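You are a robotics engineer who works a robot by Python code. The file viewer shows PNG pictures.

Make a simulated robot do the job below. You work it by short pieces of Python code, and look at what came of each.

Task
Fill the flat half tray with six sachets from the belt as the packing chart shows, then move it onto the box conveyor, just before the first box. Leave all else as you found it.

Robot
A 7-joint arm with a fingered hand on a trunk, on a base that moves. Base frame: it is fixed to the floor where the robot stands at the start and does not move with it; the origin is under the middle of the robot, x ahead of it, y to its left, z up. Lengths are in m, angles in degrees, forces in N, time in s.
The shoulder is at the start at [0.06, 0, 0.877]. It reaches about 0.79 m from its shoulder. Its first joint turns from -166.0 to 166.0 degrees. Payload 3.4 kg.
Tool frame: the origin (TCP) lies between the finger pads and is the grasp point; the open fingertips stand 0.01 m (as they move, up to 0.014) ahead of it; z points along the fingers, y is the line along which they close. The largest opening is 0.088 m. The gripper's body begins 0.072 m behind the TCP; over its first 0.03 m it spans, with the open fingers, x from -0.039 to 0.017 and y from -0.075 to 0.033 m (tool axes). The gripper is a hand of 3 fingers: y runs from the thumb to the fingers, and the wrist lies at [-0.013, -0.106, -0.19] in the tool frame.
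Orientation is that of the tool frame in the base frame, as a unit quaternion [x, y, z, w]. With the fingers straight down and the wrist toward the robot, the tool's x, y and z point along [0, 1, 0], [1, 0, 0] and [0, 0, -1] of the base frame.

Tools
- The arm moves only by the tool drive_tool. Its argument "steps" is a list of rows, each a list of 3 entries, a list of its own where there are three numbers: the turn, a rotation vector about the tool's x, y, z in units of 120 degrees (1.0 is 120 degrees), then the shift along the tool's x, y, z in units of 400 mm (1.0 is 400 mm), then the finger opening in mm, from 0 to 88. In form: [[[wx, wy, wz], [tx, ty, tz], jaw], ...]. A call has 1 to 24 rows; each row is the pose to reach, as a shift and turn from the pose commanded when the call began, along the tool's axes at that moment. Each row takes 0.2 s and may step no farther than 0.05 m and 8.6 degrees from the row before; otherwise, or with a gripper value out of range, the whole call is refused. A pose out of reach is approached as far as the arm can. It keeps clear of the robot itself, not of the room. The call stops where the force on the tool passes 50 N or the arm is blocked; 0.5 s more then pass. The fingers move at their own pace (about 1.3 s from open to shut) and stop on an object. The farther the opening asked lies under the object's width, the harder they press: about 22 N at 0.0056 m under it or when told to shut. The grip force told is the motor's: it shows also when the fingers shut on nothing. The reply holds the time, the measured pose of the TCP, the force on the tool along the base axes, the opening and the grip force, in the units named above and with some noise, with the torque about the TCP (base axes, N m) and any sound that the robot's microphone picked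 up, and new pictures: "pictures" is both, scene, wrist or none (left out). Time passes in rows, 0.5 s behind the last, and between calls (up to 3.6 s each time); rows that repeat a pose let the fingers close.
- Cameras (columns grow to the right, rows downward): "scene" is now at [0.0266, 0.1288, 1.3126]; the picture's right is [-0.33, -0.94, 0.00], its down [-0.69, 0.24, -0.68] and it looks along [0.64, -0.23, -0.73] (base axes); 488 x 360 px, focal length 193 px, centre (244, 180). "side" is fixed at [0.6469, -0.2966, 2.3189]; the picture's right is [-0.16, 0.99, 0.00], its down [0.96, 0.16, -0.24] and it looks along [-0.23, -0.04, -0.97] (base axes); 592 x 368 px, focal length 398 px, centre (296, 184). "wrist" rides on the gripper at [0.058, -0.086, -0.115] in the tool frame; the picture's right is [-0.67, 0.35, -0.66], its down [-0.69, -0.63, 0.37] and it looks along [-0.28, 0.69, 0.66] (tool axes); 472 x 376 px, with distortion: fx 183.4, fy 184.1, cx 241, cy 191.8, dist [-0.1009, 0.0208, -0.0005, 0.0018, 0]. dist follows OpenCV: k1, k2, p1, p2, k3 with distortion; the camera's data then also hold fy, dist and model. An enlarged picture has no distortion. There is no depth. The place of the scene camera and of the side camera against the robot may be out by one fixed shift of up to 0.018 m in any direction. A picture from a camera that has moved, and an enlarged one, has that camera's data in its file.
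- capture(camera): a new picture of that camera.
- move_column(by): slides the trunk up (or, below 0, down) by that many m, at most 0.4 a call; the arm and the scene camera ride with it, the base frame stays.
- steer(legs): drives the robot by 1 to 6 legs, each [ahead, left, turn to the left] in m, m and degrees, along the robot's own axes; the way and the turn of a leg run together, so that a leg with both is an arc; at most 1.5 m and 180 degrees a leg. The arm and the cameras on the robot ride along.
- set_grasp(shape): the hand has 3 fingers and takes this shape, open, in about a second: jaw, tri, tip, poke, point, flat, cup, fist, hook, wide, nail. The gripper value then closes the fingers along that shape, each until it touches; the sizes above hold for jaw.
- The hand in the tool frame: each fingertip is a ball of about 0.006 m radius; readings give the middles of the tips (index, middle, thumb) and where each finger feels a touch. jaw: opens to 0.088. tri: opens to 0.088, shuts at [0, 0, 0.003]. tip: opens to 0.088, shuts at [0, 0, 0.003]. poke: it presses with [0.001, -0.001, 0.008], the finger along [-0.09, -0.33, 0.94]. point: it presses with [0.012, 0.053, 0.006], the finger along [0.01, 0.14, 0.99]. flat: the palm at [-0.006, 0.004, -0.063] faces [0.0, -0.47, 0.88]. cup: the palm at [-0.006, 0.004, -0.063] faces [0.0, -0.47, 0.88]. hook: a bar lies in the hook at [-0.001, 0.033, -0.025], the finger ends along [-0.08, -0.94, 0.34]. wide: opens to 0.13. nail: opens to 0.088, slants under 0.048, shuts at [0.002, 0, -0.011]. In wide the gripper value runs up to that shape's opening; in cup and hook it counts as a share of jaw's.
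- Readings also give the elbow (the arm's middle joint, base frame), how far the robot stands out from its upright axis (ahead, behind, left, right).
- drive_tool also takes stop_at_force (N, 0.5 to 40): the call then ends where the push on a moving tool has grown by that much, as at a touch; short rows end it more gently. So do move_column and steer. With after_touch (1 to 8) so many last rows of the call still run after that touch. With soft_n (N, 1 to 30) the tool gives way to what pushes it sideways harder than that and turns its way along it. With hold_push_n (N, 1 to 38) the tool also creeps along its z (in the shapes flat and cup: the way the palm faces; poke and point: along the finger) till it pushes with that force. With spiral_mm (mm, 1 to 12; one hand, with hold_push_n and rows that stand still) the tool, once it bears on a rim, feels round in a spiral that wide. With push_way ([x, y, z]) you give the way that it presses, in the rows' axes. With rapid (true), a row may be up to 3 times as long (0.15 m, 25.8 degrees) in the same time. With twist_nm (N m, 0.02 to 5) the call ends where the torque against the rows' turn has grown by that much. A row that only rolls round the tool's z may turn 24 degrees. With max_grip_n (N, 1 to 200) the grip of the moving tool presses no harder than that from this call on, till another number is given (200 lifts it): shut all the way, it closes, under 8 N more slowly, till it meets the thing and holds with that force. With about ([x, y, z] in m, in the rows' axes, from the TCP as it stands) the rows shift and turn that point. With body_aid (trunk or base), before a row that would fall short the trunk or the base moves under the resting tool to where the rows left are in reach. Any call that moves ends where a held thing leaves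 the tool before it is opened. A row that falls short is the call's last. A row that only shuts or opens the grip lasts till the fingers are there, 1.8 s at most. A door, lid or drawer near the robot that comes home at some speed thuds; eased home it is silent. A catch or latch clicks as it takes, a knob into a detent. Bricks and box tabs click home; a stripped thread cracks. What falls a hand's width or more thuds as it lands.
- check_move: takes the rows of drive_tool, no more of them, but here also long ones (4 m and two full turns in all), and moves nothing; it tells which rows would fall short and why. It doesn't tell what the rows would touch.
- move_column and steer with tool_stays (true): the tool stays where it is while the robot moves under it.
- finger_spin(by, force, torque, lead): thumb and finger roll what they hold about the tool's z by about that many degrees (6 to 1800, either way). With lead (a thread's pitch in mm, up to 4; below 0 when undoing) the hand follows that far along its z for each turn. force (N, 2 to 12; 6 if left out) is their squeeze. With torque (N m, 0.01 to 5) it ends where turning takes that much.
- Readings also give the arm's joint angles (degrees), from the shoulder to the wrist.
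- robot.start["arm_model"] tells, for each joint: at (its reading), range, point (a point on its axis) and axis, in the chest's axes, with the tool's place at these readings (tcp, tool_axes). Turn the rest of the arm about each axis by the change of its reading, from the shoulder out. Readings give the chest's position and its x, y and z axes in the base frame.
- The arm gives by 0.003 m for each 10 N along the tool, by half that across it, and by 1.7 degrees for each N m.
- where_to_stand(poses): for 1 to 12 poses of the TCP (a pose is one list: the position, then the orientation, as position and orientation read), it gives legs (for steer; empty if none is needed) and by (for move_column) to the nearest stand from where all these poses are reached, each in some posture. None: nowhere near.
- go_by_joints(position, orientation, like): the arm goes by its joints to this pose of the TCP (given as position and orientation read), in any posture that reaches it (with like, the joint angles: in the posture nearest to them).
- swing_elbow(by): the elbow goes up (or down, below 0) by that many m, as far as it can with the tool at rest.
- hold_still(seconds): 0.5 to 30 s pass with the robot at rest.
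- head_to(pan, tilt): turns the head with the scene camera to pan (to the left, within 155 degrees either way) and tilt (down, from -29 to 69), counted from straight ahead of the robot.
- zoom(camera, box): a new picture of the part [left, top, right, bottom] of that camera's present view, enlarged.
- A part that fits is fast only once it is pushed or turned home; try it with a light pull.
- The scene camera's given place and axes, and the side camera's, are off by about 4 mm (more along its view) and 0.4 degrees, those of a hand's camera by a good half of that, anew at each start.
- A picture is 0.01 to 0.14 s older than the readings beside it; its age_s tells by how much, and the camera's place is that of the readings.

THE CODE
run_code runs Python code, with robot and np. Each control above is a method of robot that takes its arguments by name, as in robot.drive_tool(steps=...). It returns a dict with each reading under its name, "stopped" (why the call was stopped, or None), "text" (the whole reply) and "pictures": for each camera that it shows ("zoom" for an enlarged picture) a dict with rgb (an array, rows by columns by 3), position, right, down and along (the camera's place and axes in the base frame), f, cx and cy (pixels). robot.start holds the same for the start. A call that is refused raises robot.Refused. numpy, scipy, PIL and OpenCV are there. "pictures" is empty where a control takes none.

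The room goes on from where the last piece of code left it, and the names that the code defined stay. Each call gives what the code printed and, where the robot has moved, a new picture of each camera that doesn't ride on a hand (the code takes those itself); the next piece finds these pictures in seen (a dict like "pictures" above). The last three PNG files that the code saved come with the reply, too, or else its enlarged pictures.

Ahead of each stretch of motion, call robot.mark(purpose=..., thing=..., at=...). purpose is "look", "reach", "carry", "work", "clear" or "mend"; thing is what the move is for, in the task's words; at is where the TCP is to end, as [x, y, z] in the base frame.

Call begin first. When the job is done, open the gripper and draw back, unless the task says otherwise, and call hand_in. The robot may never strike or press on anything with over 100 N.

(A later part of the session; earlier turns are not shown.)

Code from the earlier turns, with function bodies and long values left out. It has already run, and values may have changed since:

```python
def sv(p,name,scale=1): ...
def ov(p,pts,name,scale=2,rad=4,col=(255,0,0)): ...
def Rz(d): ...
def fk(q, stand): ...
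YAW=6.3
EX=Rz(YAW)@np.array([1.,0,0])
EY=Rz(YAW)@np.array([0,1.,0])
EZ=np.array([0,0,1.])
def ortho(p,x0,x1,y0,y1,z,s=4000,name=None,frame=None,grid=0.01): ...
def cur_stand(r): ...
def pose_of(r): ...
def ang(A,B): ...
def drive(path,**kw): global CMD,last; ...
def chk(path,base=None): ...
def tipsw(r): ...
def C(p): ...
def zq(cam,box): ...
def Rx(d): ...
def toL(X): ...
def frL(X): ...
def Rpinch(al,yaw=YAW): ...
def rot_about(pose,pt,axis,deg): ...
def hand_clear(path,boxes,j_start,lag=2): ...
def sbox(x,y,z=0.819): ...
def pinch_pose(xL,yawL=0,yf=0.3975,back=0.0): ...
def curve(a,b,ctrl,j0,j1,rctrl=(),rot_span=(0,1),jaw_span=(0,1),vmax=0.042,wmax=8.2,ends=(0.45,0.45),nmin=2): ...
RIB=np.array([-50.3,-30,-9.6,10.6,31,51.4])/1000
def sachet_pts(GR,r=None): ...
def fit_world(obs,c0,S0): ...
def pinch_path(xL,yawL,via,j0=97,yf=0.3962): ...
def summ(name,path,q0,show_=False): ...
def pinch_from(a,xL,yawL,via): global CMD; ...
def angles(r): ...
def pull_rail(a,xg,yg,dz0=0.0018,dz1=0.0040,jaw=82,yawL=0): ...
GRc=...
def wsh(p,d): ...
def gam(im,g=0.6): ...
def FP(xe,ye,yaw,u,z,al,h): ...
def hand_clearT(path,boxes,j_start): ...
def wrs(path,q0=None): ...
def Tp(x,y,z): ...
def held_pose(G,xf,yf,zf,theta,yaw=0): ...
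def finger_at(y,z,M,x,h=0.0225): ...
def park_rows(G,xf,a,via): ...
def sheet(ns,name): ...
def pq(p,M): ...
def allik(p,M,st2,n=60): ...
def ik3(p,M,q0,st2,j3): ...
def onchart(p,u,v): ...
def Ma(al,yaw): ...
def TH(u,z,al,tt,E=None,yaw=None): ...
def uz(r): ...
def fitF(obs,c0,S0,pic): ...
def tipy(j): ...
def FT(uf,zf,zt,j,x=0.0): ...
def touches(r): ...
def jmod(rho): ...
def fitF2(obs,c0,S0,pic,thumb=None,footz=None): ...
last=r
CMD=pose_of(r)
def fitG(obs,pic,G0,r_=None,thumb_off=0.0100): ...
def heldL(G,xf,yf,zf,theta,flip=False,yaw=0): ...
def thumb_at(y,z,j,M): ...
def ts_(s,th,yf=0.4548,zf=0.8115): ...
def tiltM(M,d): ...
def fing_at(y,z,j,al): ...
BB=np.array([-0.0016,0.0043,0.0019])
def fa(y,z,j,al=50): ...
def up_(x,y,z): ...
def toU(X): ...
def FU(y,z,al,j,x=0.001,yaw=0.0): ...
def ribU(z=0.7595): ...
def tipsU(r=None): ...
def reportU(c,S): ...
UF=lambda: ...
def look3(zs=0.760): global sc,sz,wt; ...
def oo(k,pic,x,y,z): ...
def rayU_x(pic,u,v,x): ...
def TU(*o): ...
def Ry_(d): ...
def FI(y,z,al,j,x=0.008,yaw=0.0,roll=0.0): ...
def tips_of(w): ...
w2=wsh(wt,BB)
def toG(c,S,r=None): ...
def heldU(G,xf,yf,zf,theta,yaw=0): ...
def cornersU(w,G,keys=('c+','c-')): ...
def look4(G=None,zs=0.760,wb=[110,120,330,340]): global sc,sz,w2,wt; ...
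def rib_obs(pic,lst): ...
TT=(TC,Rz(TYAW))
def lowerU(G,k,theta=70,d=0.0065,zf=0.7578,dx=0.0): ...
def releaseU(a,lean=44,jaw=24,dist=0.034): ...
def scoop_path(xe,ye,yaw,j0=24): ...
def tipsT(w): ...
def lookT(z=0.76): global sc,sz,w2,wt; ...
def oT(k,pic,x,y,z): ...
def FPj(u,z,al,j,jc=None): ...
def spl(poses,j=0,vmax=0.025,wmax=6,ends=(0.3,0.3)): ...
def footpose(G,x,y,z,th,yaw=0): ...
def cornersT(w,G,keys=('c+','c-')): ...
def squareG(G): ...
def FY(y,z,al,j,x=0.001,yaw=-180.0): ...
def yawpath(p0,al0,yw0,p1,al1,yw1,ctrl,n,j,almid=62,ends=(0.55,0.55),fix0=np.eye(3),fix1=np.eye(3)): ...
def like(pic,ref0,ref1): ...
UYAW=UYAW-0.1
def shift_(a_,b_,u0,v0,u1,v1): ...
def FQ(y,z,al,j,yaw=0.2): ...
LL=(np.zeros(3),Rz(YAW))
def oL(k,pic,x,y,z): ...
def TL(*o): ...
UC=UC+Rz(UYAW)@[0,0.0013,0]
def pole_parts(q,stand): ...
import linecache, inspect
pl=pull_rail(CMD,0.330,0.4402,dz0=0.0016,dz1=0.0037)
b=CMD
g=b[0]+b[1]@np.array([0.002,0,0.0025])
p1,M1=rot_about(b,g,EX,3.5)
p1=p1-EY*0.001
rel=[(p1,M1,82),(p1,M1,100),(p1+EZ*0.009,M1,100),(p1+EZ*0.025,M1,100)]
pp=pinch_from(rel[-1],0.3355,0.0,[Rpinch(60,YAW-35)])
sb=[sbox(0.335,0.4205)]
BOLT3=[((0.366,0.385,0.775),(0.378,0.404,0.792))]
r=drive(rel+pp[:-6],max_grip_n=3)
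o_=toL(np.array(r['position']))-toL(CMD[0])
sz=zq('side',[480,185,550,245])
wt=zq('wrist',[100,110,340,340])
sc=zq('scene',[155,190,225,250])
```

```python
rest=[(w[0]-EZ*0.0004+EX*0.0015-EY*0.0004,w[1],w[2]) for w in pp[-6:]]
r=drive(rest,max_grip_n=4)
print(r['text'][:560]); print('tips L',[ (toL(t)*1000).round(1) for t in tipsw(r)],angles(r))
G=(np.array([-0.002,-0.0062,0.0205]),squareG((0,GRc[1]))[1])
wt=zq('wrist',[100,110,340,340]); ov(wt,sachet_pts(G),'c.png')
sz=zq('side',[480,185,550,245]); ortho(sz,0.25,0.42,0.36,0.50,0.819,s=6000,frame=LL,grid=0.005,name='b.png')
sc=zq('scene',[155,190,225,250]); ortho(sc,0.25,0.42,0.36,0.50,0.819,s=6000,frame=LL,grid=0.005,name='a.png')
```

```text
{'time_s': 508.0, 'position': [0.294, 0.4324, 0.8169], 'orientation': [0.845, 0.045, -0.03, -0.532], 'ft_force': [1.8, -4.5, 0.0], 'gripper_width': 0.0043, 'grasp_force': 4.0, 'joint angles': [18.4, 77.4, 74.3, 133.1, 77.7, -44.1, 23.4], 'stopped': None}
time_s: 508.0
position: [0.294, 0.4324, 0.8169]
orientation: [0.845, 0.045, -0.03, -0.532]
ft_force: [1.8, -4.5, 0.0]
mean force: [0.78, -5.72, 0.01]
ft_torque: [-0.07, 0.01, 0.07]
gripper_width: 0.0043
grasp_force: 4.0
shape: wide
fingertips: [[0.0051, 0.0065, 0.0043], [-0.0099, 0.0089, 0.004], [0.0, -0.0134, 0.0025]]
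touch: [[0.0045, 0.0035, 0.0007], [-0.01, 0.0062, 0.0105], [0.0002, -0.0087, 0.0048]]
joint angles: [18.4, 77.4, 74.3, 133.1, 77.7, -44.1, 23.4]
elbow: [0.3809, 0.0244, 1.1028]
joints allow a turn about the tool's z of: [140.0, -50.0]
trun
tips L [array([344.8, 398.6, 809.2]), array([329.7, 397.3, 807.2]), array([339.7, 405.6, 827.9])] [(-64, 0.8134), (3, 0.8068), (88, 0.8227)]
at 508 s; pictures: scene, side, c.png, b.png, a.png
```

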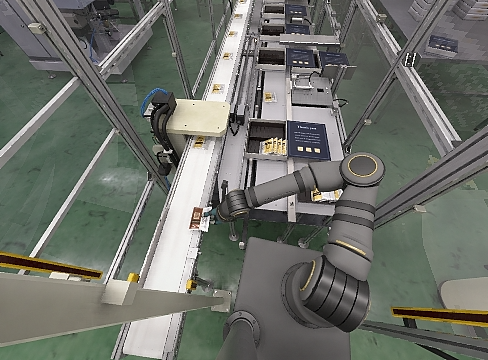

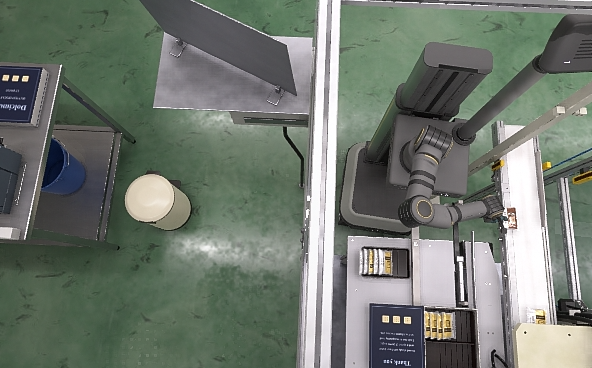

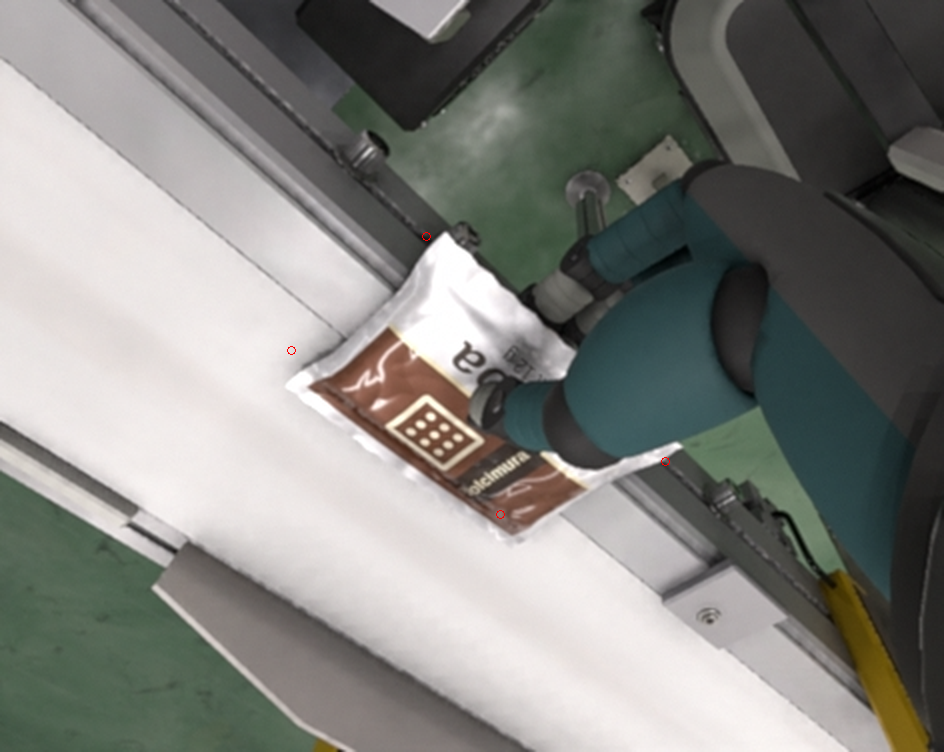

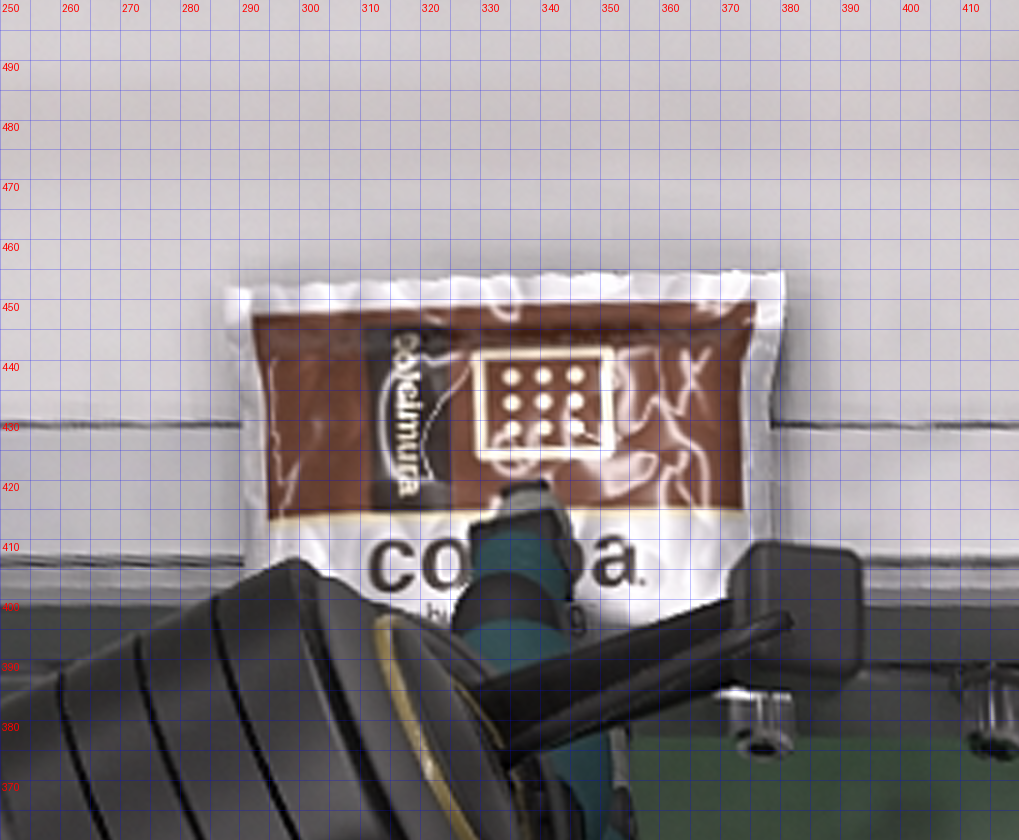

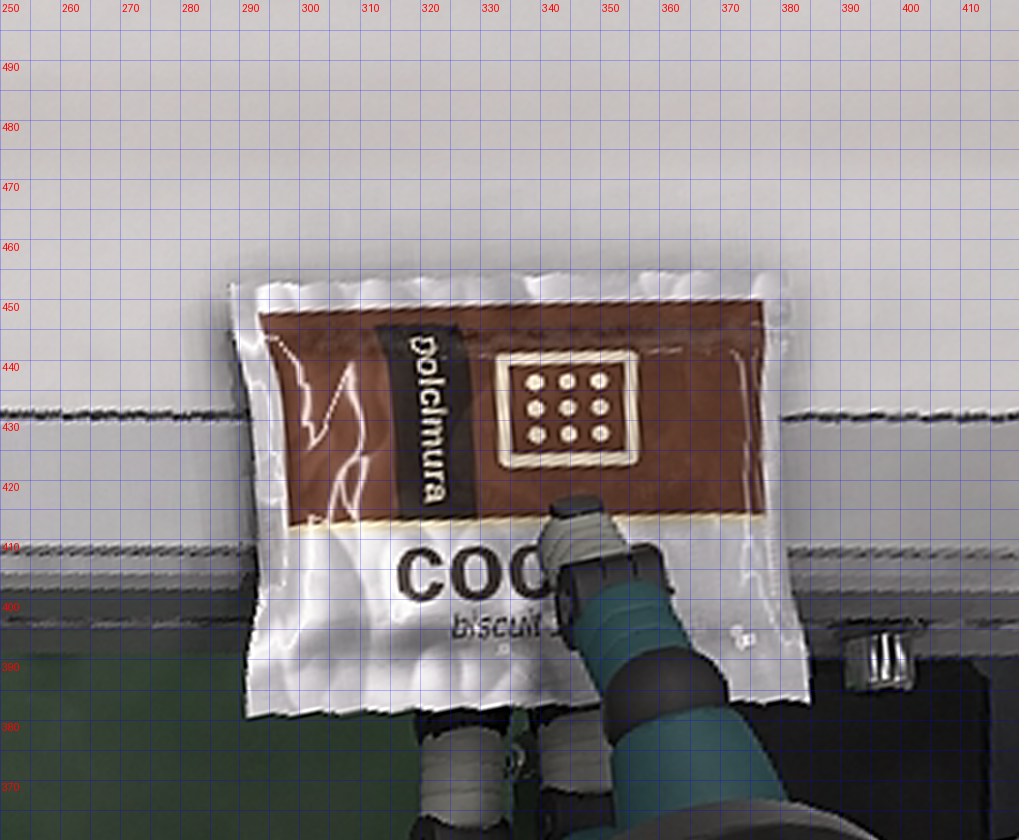

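```python
p0=CMD[0].copy(); EYL=frL([0,1,0])
hov=heldU(G,0,RIB[5]-0.0078,0.788,70)
up=[(p0-EYL*dy+EZ*dz,CMD[1],0) for dy,dz in ((0.002,0.0005),(0.003,0.002),(0.0035,0.006),(0.004,0.013))]
robot.mark(purpose='carry',thing='cocoa sachet to place 6 in the tray',at=hov[0].tolist())
r=drive(up,max_grip_n=4)
print(r['text'][:480]); print(angles(r))
wt=zq('wrist',[100,110,340,340]); ov(wt,sachet_pts(G),'c.png')
sc=zq('scene',[165,190,235,250]); ov(C(sc),sachet_pts(G),'a.png')
```

```text
{'time_s': 509.5, 'position': [0.2931, 0.429, 0.8298], 'orientation': [0.844, 0.044, -0.03, -0.534], 'ft_force': [-0.5, -0.4, 0.2], 'gripper_width': 0.004, 'grasp_force': 3.7, 'joint angles': [20.1, 75.9, 76.9, 134.7, 80.4, -44.6, 22.6], 'stopped': None}
time_s: 509.5
position: [0.2931, 0.429, 0.8298]
orientation: [0.844, 0.044, -0.03, -0.534]
ft_force: [-0.5, -0.4, 0.2]
ft_torque: [0.05, -0.02, -0.02]
gripper_width: 0.004
grasp_force: 3.7
shape: wide
fingertips: [[0.0053, 0.005, 0.0043], [-0.0104, 0.0057, 0.0031], [0.0, -0.0134, 0.0025]]
touch: [[0.0056, 0.0012, 0.0027], [-0.0099, 0.0011, 0.0016], [-0.0002, -0.0094, 0.0043]]
joint angles: [20.1, 75.9, 76.9, 134.7, 80.4, -44.6, 22.6]
elbow: [0.3784, 0.019, 1.1077]
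joints allo
[(-85, 0.8275), (-81, 0.8282), (87, 0.8365)]
at 509 s; pictures: scene, side, c.png, a.png
```

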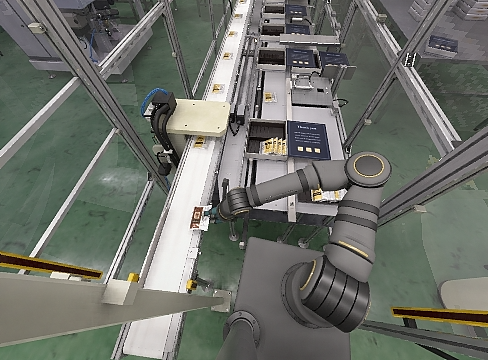

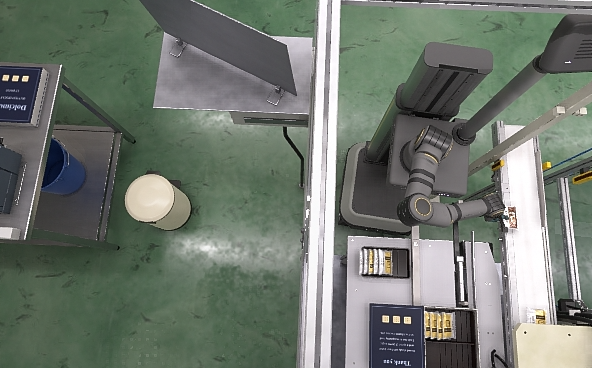

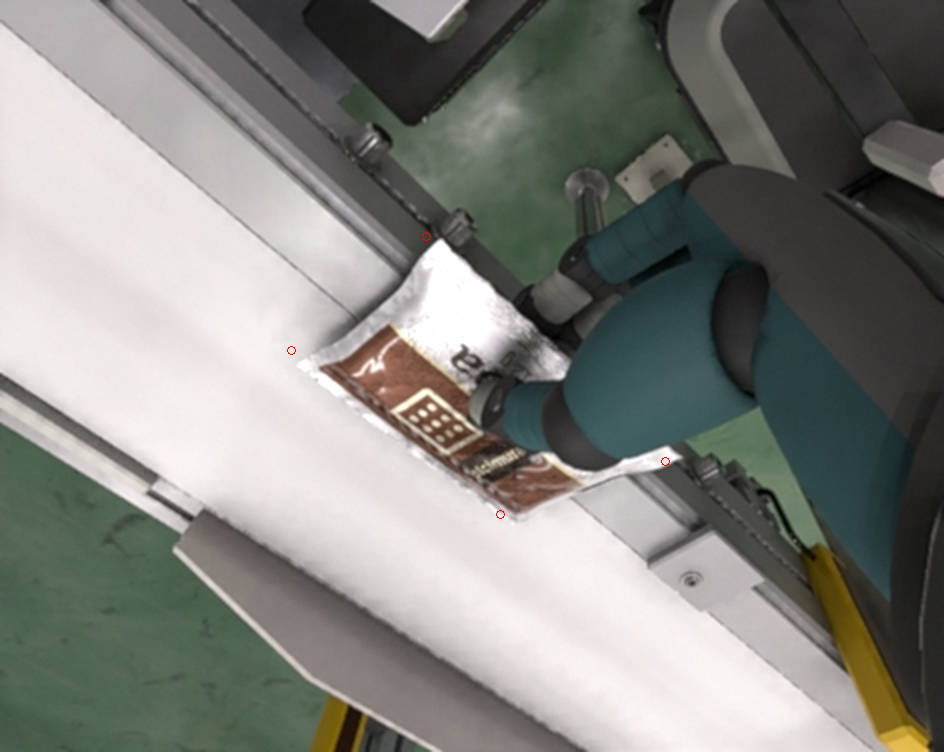

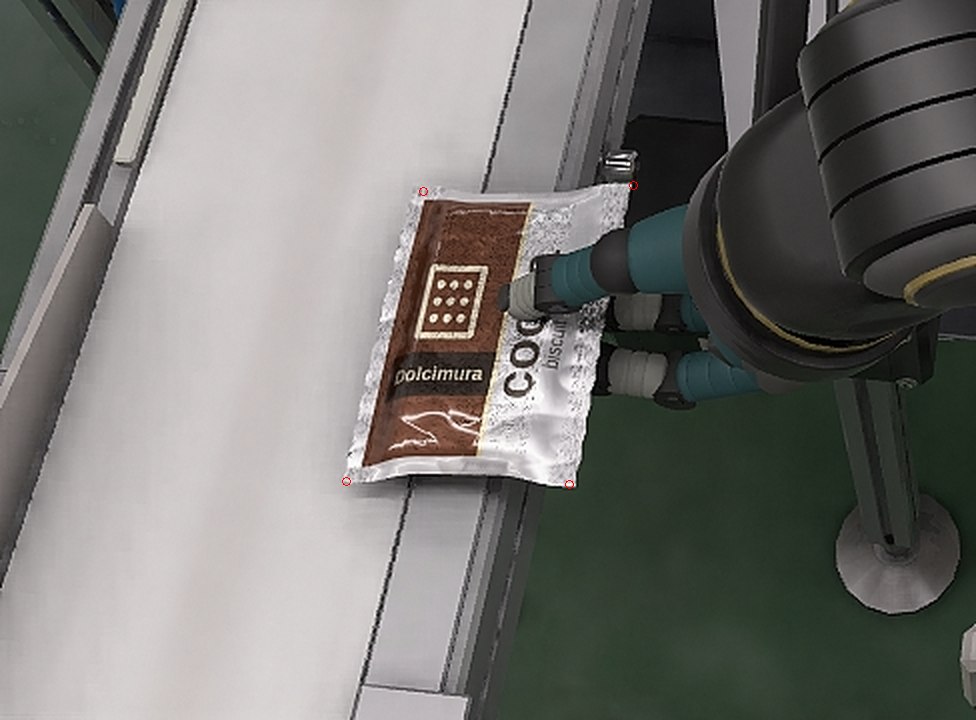

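```python
a=CMD; c1=a[0]+(hov[0]-a[0])*0.05; c1[2]=0.905; c2=a[0]+(hov[0]-a[0])*0.9; c2[2]=0.90
path=curve(a,hov,[c1,c2],0,0,vmax=0.04,wmax=6,ends=(0.3,0.25),rot_span=(0.08,1))
for w in path: print(cornersU(w,G), w[0].round(3))
t_=chk(path); print(t_); qs=summ('c',path,last['joint angles'])
st_=cur_stand(last); print('elbow min y',min(fk(q,st_)[2][3][1] for q in qs), fk(qs[-1],st_)[2][3].round(3))
```

```text
[array([-137.8,  489.8,  831.5]), array([-230.8,  489.9,  831.5])] [0.295 0.424 0.843]
[array([-129.1,  469.9,  844.3]), array([-222.1,  469.9,  844.2])] [0.305 0.406 0.858]
[array([-114.8,  436.3,  852.1]), array([-207.8,  436.4,  852.1])] [0.323 0.376 0.87 ]
[array([-99.9, 401.3, 855.5]), array([-192.9,  401.4,  855.5])] [0.342 0.344 0.877]
[array([-84.8, 365.7, 856.4]), array([-177.8,  365.8,  856.4])] [0.36  0.312 0.882]
[array([-69.6, 329.7, 855.7]), array([-162.6,  329.8,  855.7])] [0.379 0.28  0.885]
[array([-54.4, 293.4, 853.5]), array([-147.4,  293.5,  853.5])] [0.398 0.248 0.886]
[array([-39.2, 256.9, 850.1]), array([-132.2,  256.9,  850.1])] [0.417 0.216 0.886]
[array([-24. , 220.1, 845.5]), array([-117. ,  220.2,  845.5])] [0.436 0.184 0.884]
[array([ -8.8, 183.2, 839.5]), array([-101.8,  183.2,  839.5])] [0.455 0.151 0.881]
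[array([  6.3, 146.2, 832. ]), array([-86.7, 146.2, 831.9])] [0.473 0.12  0.876]
[array([ 21.2, 109.1, 822.1]), array([-71.8, 109.1, 822.1])] [0.492 0.088 0.869]
[array([ 35.7,  72.5, 808.2]), array([-57.3,  72.5, 808.2])] [0.51  0.057 0.857]
[array([ 44.2,  50. , 794.3]), array([-48.8,  50. , 794.3])] [0.521 0.039 0.845]
[array([ 46.5,  43.6, 788. ]), array([-46.5,  43.6, 788. ])] [0.523 0.035 0.839]
every row is in reach
fingertips at the last pose, as now bent (base frame): [[0.53, 0.031, 0.833], [0.515, 0.029, 0.834], [0.523, 0.048, 0.837]]
c 15 end [ 54.  63.  73. 112.  92. -84. -42.] lim 10 err 0.0000 pole 0.183 self 0.107 dq 9
elbow min y -0.10925876579392382 [ 0.293 -0.098  1.165]
at 509 s; pictures: scene, side
```

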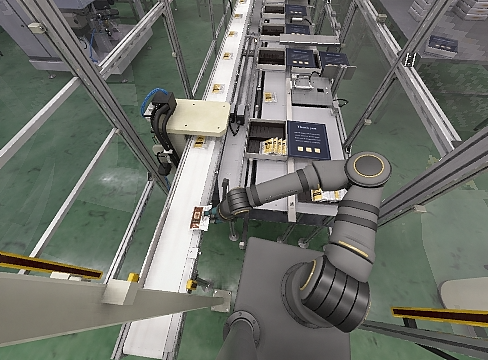

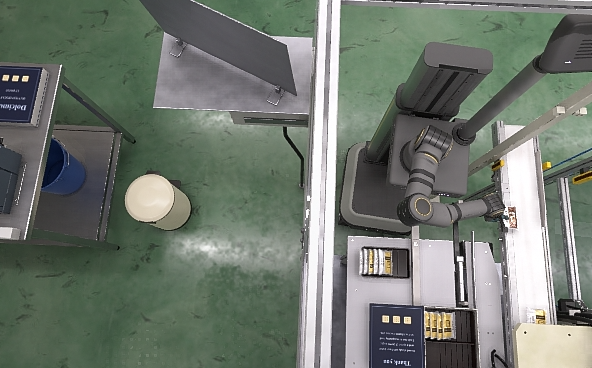

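```python
r=drive(path,max_grip_n=4)
print(touches(r),r['fingertips'],RIB); look4(G)
```

```text
{'time_s': 513.9, 'position': [0.523, 0.0327, 0.8392], 'orientation': [0.994, 0.055, -0.005, -0.095], 'ft_force': [-0.4, -1.2, -0.8], 'gripper_width': 0.0044, 'grasp_force': 3.9, 'joint angles': [53.9, 62.8, 73.0, 112.3, 91.9, -84.4, -41.7], 'stopped': None}
[[0.0052, 0.0015, 0.0031], [-0.0103, 0.0021, 0.0028], [0.0002, -0.0078, 0.0033]] [[0.0053, 0.005, 0.0043], [-0.0092, 0.0074, 0.0037], [0.0003, -0.012, 0.0024]] [-0.0503 -0.03   -0.0096  0.0106  0.031   0.0514]
at 514 s; pictures: scene, side, a.png, b.png, c.png
```

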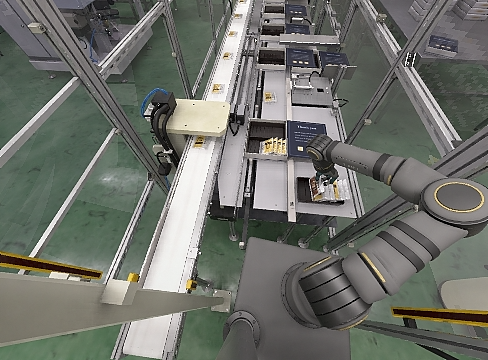

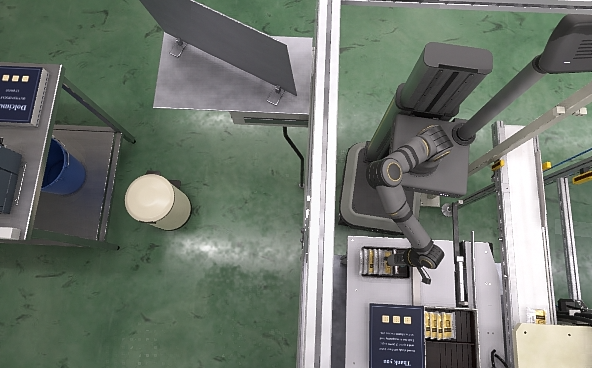

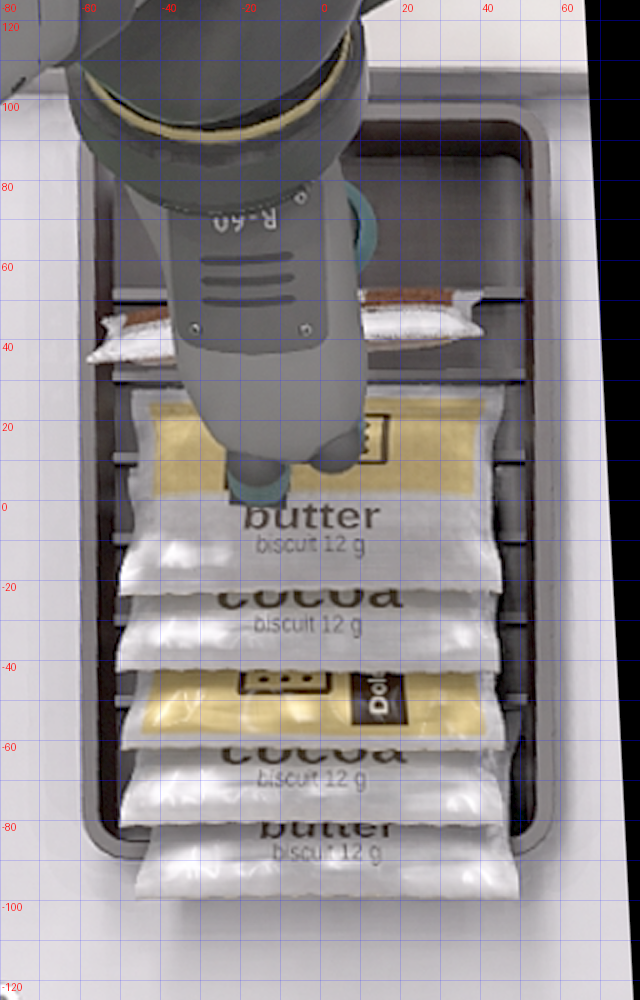

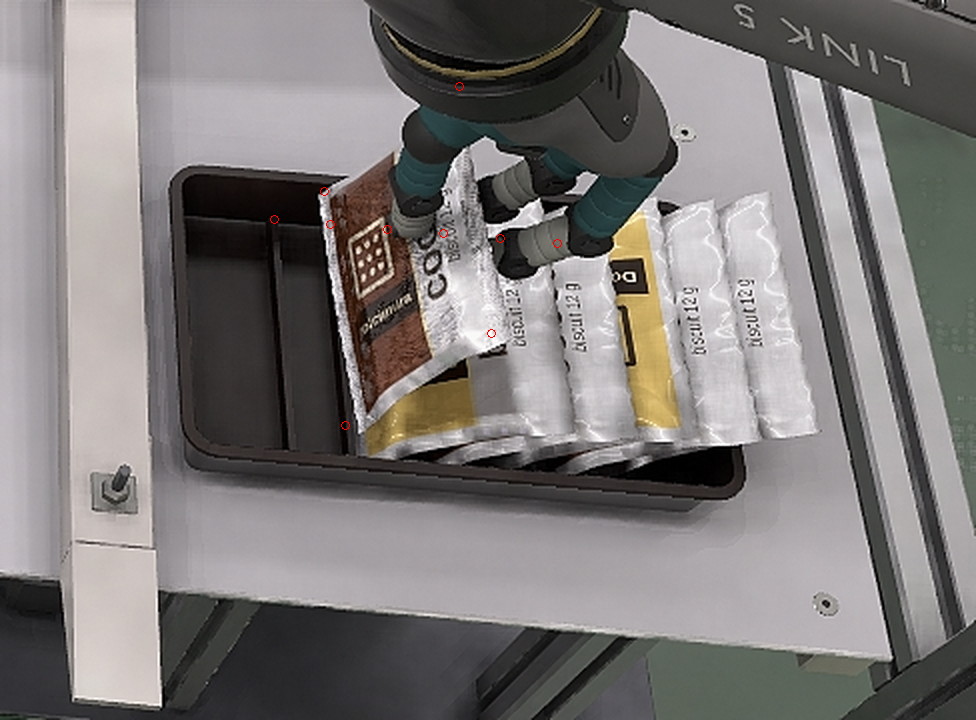

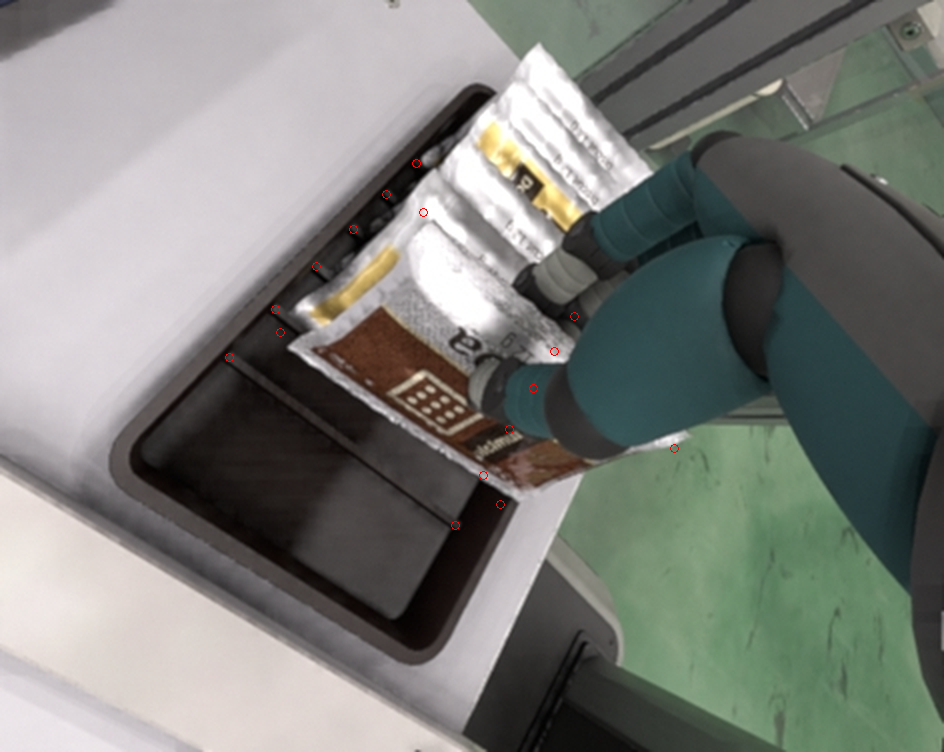

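```python
ob=[oo('c+',sz,40.5,52,.76),oo('w-',sz,-58.2,34.8,.76),oo('w+',sz,40.7,42,.76),oo('c-',sz,-54.5,45.8,.76),('c+',sc,319,197),('c-',sc,358,433),('w-',sc,507,346)]
c,S=fit_world(ob,up_(0,0.03,0.822),Rz(UYAW)@Rx(-72)); reportU(c,S)
c,S=fit_world(ob+[('c+',w2,289,346),('c-',w2,522,500),('w-',w2,691,436)],up_(0,0.03,0.822),Rz(UYAW)@Rx(-72)); reportU(c,S); G=toG(c,S)
print([(G[1].T@(np.array(t)-G[0])*1000).round(1) for t in last['fingertips']])
path,plc=lowerU(G,5,theta=70,zf=0.7615,d=0.007)
print(ang(plc[1],CMD[1])); 
for t in last['fingertips']: print((toU(plc[0]+BB+plc[1]@np.array(t))*1000).round(1))
g1=zq('scene',[300,170,345,210]); sv(g1,'a.png',1)
```

```text
res [-0.1  0.5  0.3 -0.7 -0.2 -0.7 -0.3  0.9 -0.3  0.2 -0.4  1.   0.5 -1.4]
c+ [ 41.8  44.6 789.8]
c- [-51.   38.5 788.9]
w+ [ 42.9  18.4 857.9]
w- [-49.9  12.3 857. ]
tilt 69.0
res [-0.3  0.2  0.1 -0.7 -0.2 -0.7 -0.7  0.6  0.2  0.1  0.6  0.8  1.3 -2.  -0.2  0.7 -1.8  0.8 -0.   0.9]
c+ [ 41.6  44.3 790.3]
c- [-51.2  37.9 789.8]
w+ [ 43.   18.3 858.5]
w- [-49.8  11.9 858. ]
tilt 69.1
G [-5.6 -5.5 18.3] angle -9.9 x axis [ 0.998 -0.068  0.008]
[array([ 10.1, -15.8,  -8.6]), array([ -4.6, -16.5,  -9.9]), array([  6.2, -14.6,   8.8])]
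[array([ 43.9,  44.9, 787.4]), array([-49.1,  41.2, 787.2])]
[array([ 45.5,  43.1, 781.7]), array([-47.5,  42.8, 781.7])]
[array([ 46.2,  43. , 775. ]), array([-46.8,  43. , 775. ])]
[array([ 46.4,  43.1, 768.2]), array([-46.6,  43.1, 768.2])]
[array([ 46.5,  43.1, 763.5]), array([-46.5,  43.1, 763.5])]
[array([ 46.5,  43.1, 761.5]), array([-46.5,  43.1, 761.5])]
4.0675544595671305
[ 10.1  17.2 807.7]
[ -4.6  15.7 807.9]
[  6.2  33.9 812.5]
at 514 s; pictures: a.png
```

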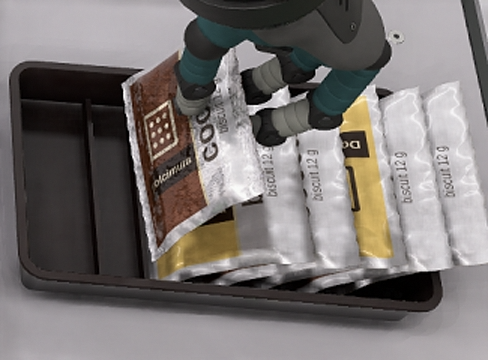

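```python
robot.mark(purpose='carry',thing='cocoa sachet into place 6',at=plc[0].tolist())
r=drive(path)
p,M=pose_of(r); print('foot',cornersU((p,M),G), touches(r))
look4(G)
```

```text
{'time_s': 515.4, 'position': [0.5283, 0.036, 0.8095], 'orientation': [0.996, 0.023, -0.001, -0.086], 'ft_force': [-0.2, -1.1, 1.0], 'gripper_width': 0.0045, 'grasp_force': 4.1, 'joint angles': [49.4, 65.8, 68.0, 109.3, 90.1, -83.8, -36.5], 'stopped': None}
foot [array([ 48.7,  43.4, 760.2]), array([-44.3,  43. , 759.7])] [[0.0051, 0.0018, 0.0034], [-0.0105, 0.0033, 0.0031], [0.0001, -0.0076, 0.0033]]
at 515 s; pictures: scene, side, a.png, b.png, c.png
```

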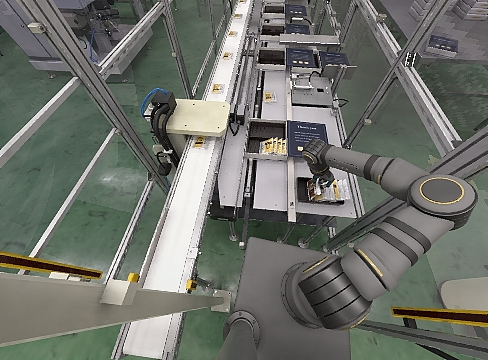

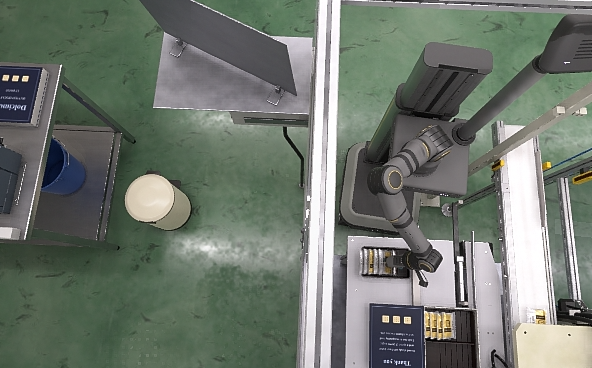

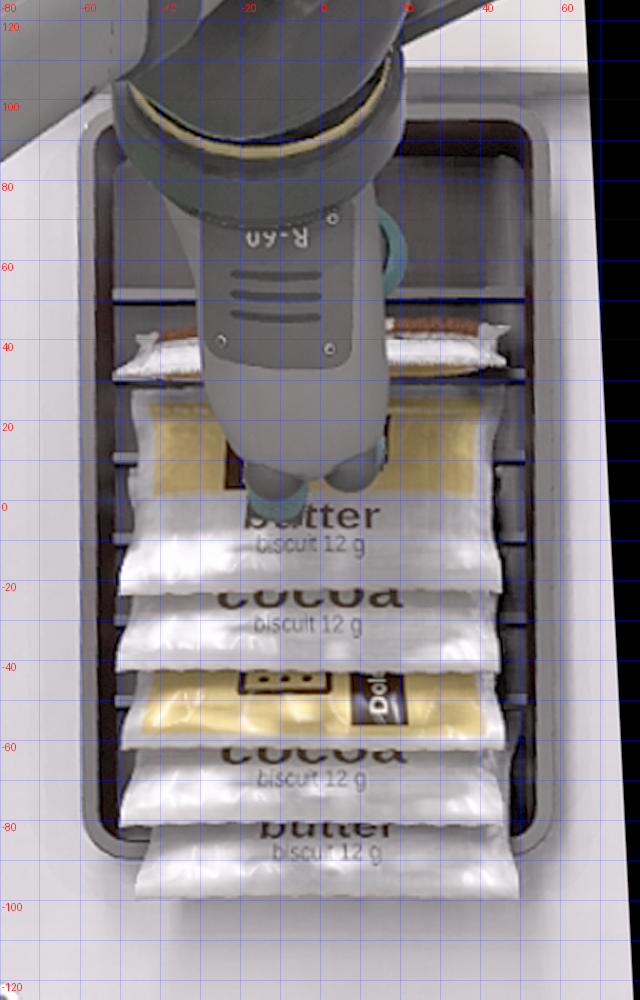

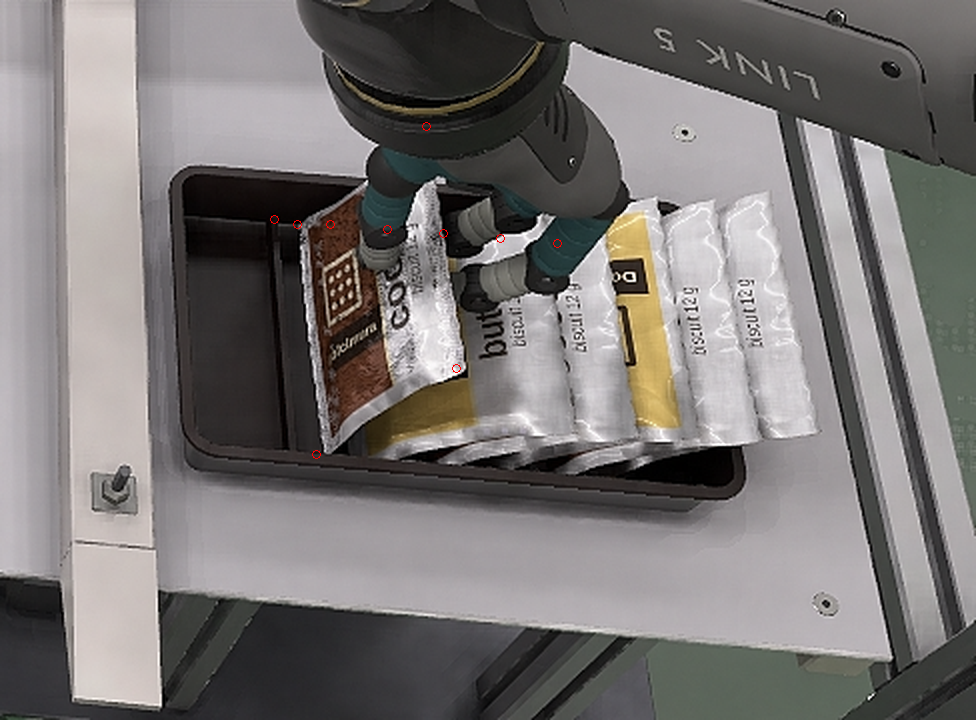

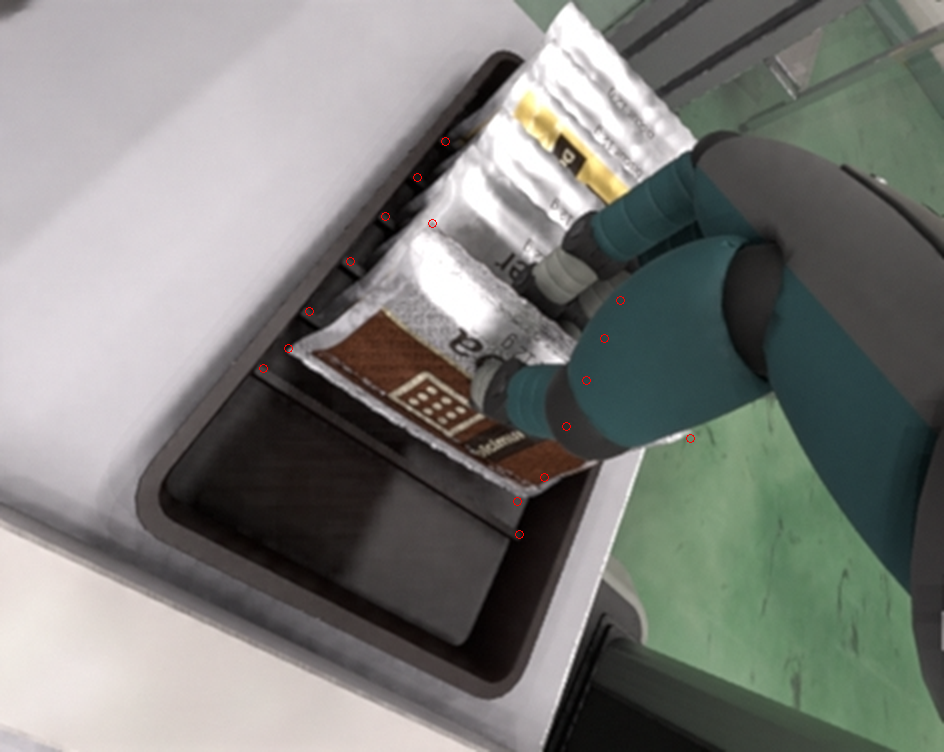

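```python
a=(CMD[0]+Rz(UYAW)@[-0.0003,0.0017,-0.0021],CMD[1])
path=[(*a,0)]+releaseU(a,lean=42,jaw=23,dist=0.027)
robot.mark(purpose='clear',thing='cocoa sachet in place 6',at=path[-1][0].tolist())
r=drive(path)
print(touches(r),tipsU())
look4()
```

```text
{'time_s': 518.0, 'position': [0.5291, 0.0166, 0.8248], 'orientation': [0.996, 0.023, -0.001, -0.087], 'ft_force': [0.3, -0.7, -0.1], 'gripper_width': 0.0215, 'grasp_force': 0.1, 'joint angles': [53.1, 64.8, 70.0, 109.5, 90.4, -84.3, -39.9], 'stopped': None}
[None, None, None] [array([ 10.8, -14.5, 820.1]), array([ -3.6, -13.1, 820.8]), array([  6.8,  20.9, 827.1])]
at 518 s; pictures: scene, side, a.png, b.png, c.png
```

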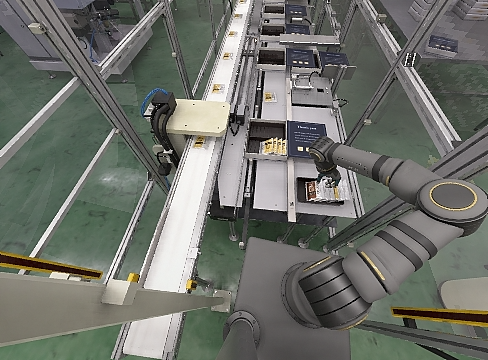

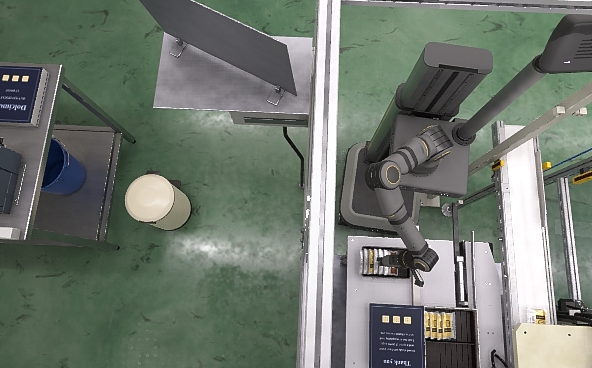

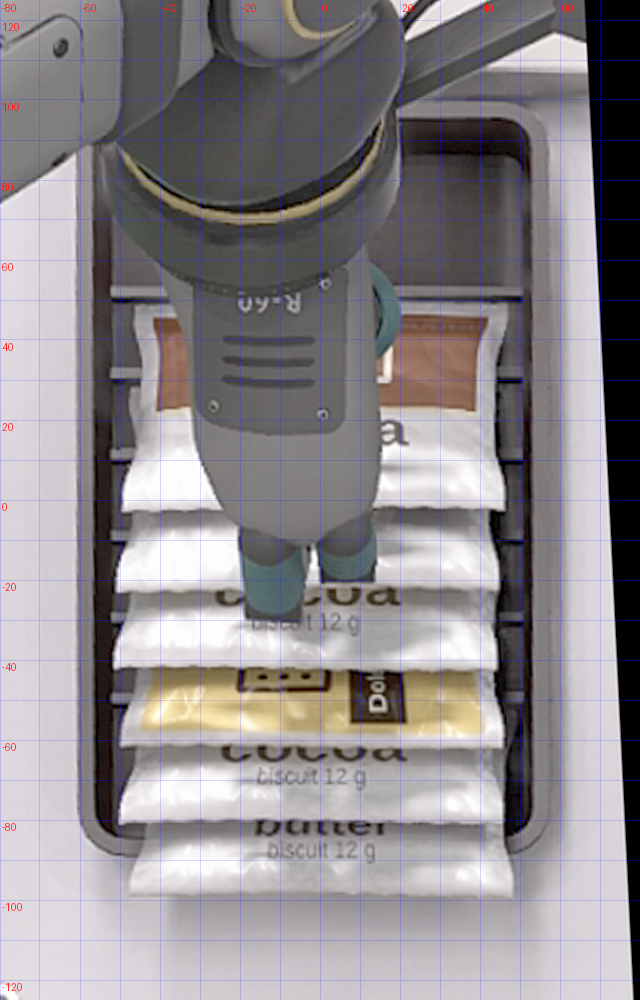

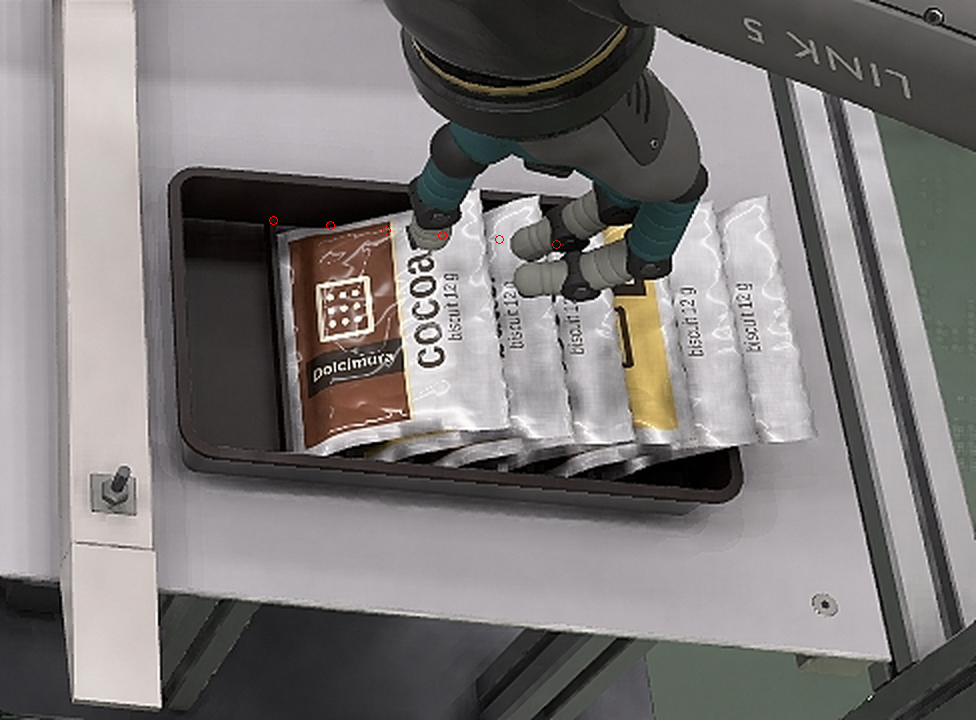

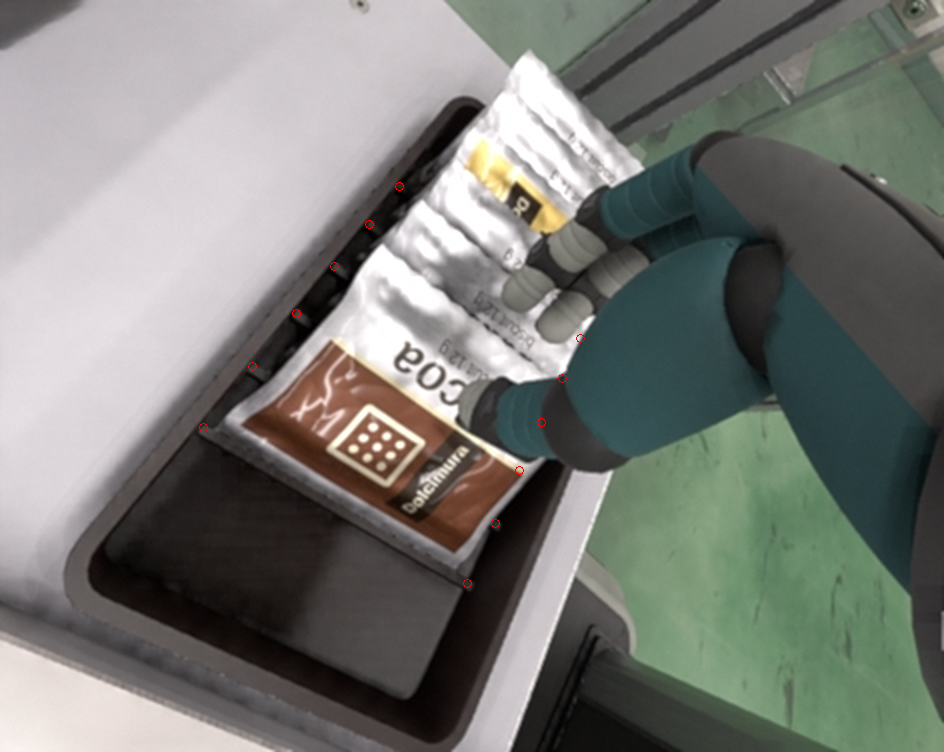

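```python
W0=(np.zeros(3),np.eye(3))
s1=zq('side',[340,222,520,368]); gam(ortho(s1,0.38,0.86,-0.14,0.46,0.753,s=1900,frame=W0,grid=0.02)).save('a.png')
s2=zq('scene',[205,105,335,232]); sv(s2,'b.png',2)
gam(ortho(s2,0.38,0.86,0.04,0.46,0.753,s=2200,frame=W0,grid=0.02)).save('c.png')
print(UC,UYAW,YAW,TT if 'TT' in globals() else None)
print(last['text'])
```

```text
[0.5221 0.0177 0.    ] 6.3500000000000005 6.3 (array([ 0.5133, -0.004 ,  0.    ]), array([[ 0.994 , -0.1097,  0.    ],
       [ 0.1097,  0.994 ,  0.    ],
       [ 0.    ,  0.    ,  1.    ]]))
time_s: 518.0
position: [0.5291, 0.0166, 0.8248]
orientation: [0.996, 0.023, -0.001, -0.087]
ft_force: [0.3, -0.7, -0.1]
ft_torque: [0.0, 0.01, 0.03]
gripper_width: 0.0215
grasp_force: 0.1
shape: wide
fingertips: [[0.0061, 0.0176, 0.0036], [-0.0083, 0.017, 0.003], [-0.0001, -0.0181, 0.0028]]
joint angles: [53.1, 64.8, 70.0, 109.5, 90.4, -84.3, -39.9]
elbow: [0.2959, -0.1007, 1.1545]
joints allow a turn about the tool's z of: [270.0, -90.0]
trunk travel left (down, up): [-0.526, 0.064]
robot x, y, heading: [0.0641, 0.0746, 0.1]
stands out: [0.535, 0.28, 0.279, 0.279]
chest position: [0.0653, 0.0724, 1.0531]
chest axes: [[1.0, -0.0001, 0.0002], [0.0001, 1.0, -0.0002], [-0.0002, 0.0002, 1.0]]
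head pan, tilt: [11.9, 57.9]
at 518 s; pictures: a.png, b.png, c.png
```

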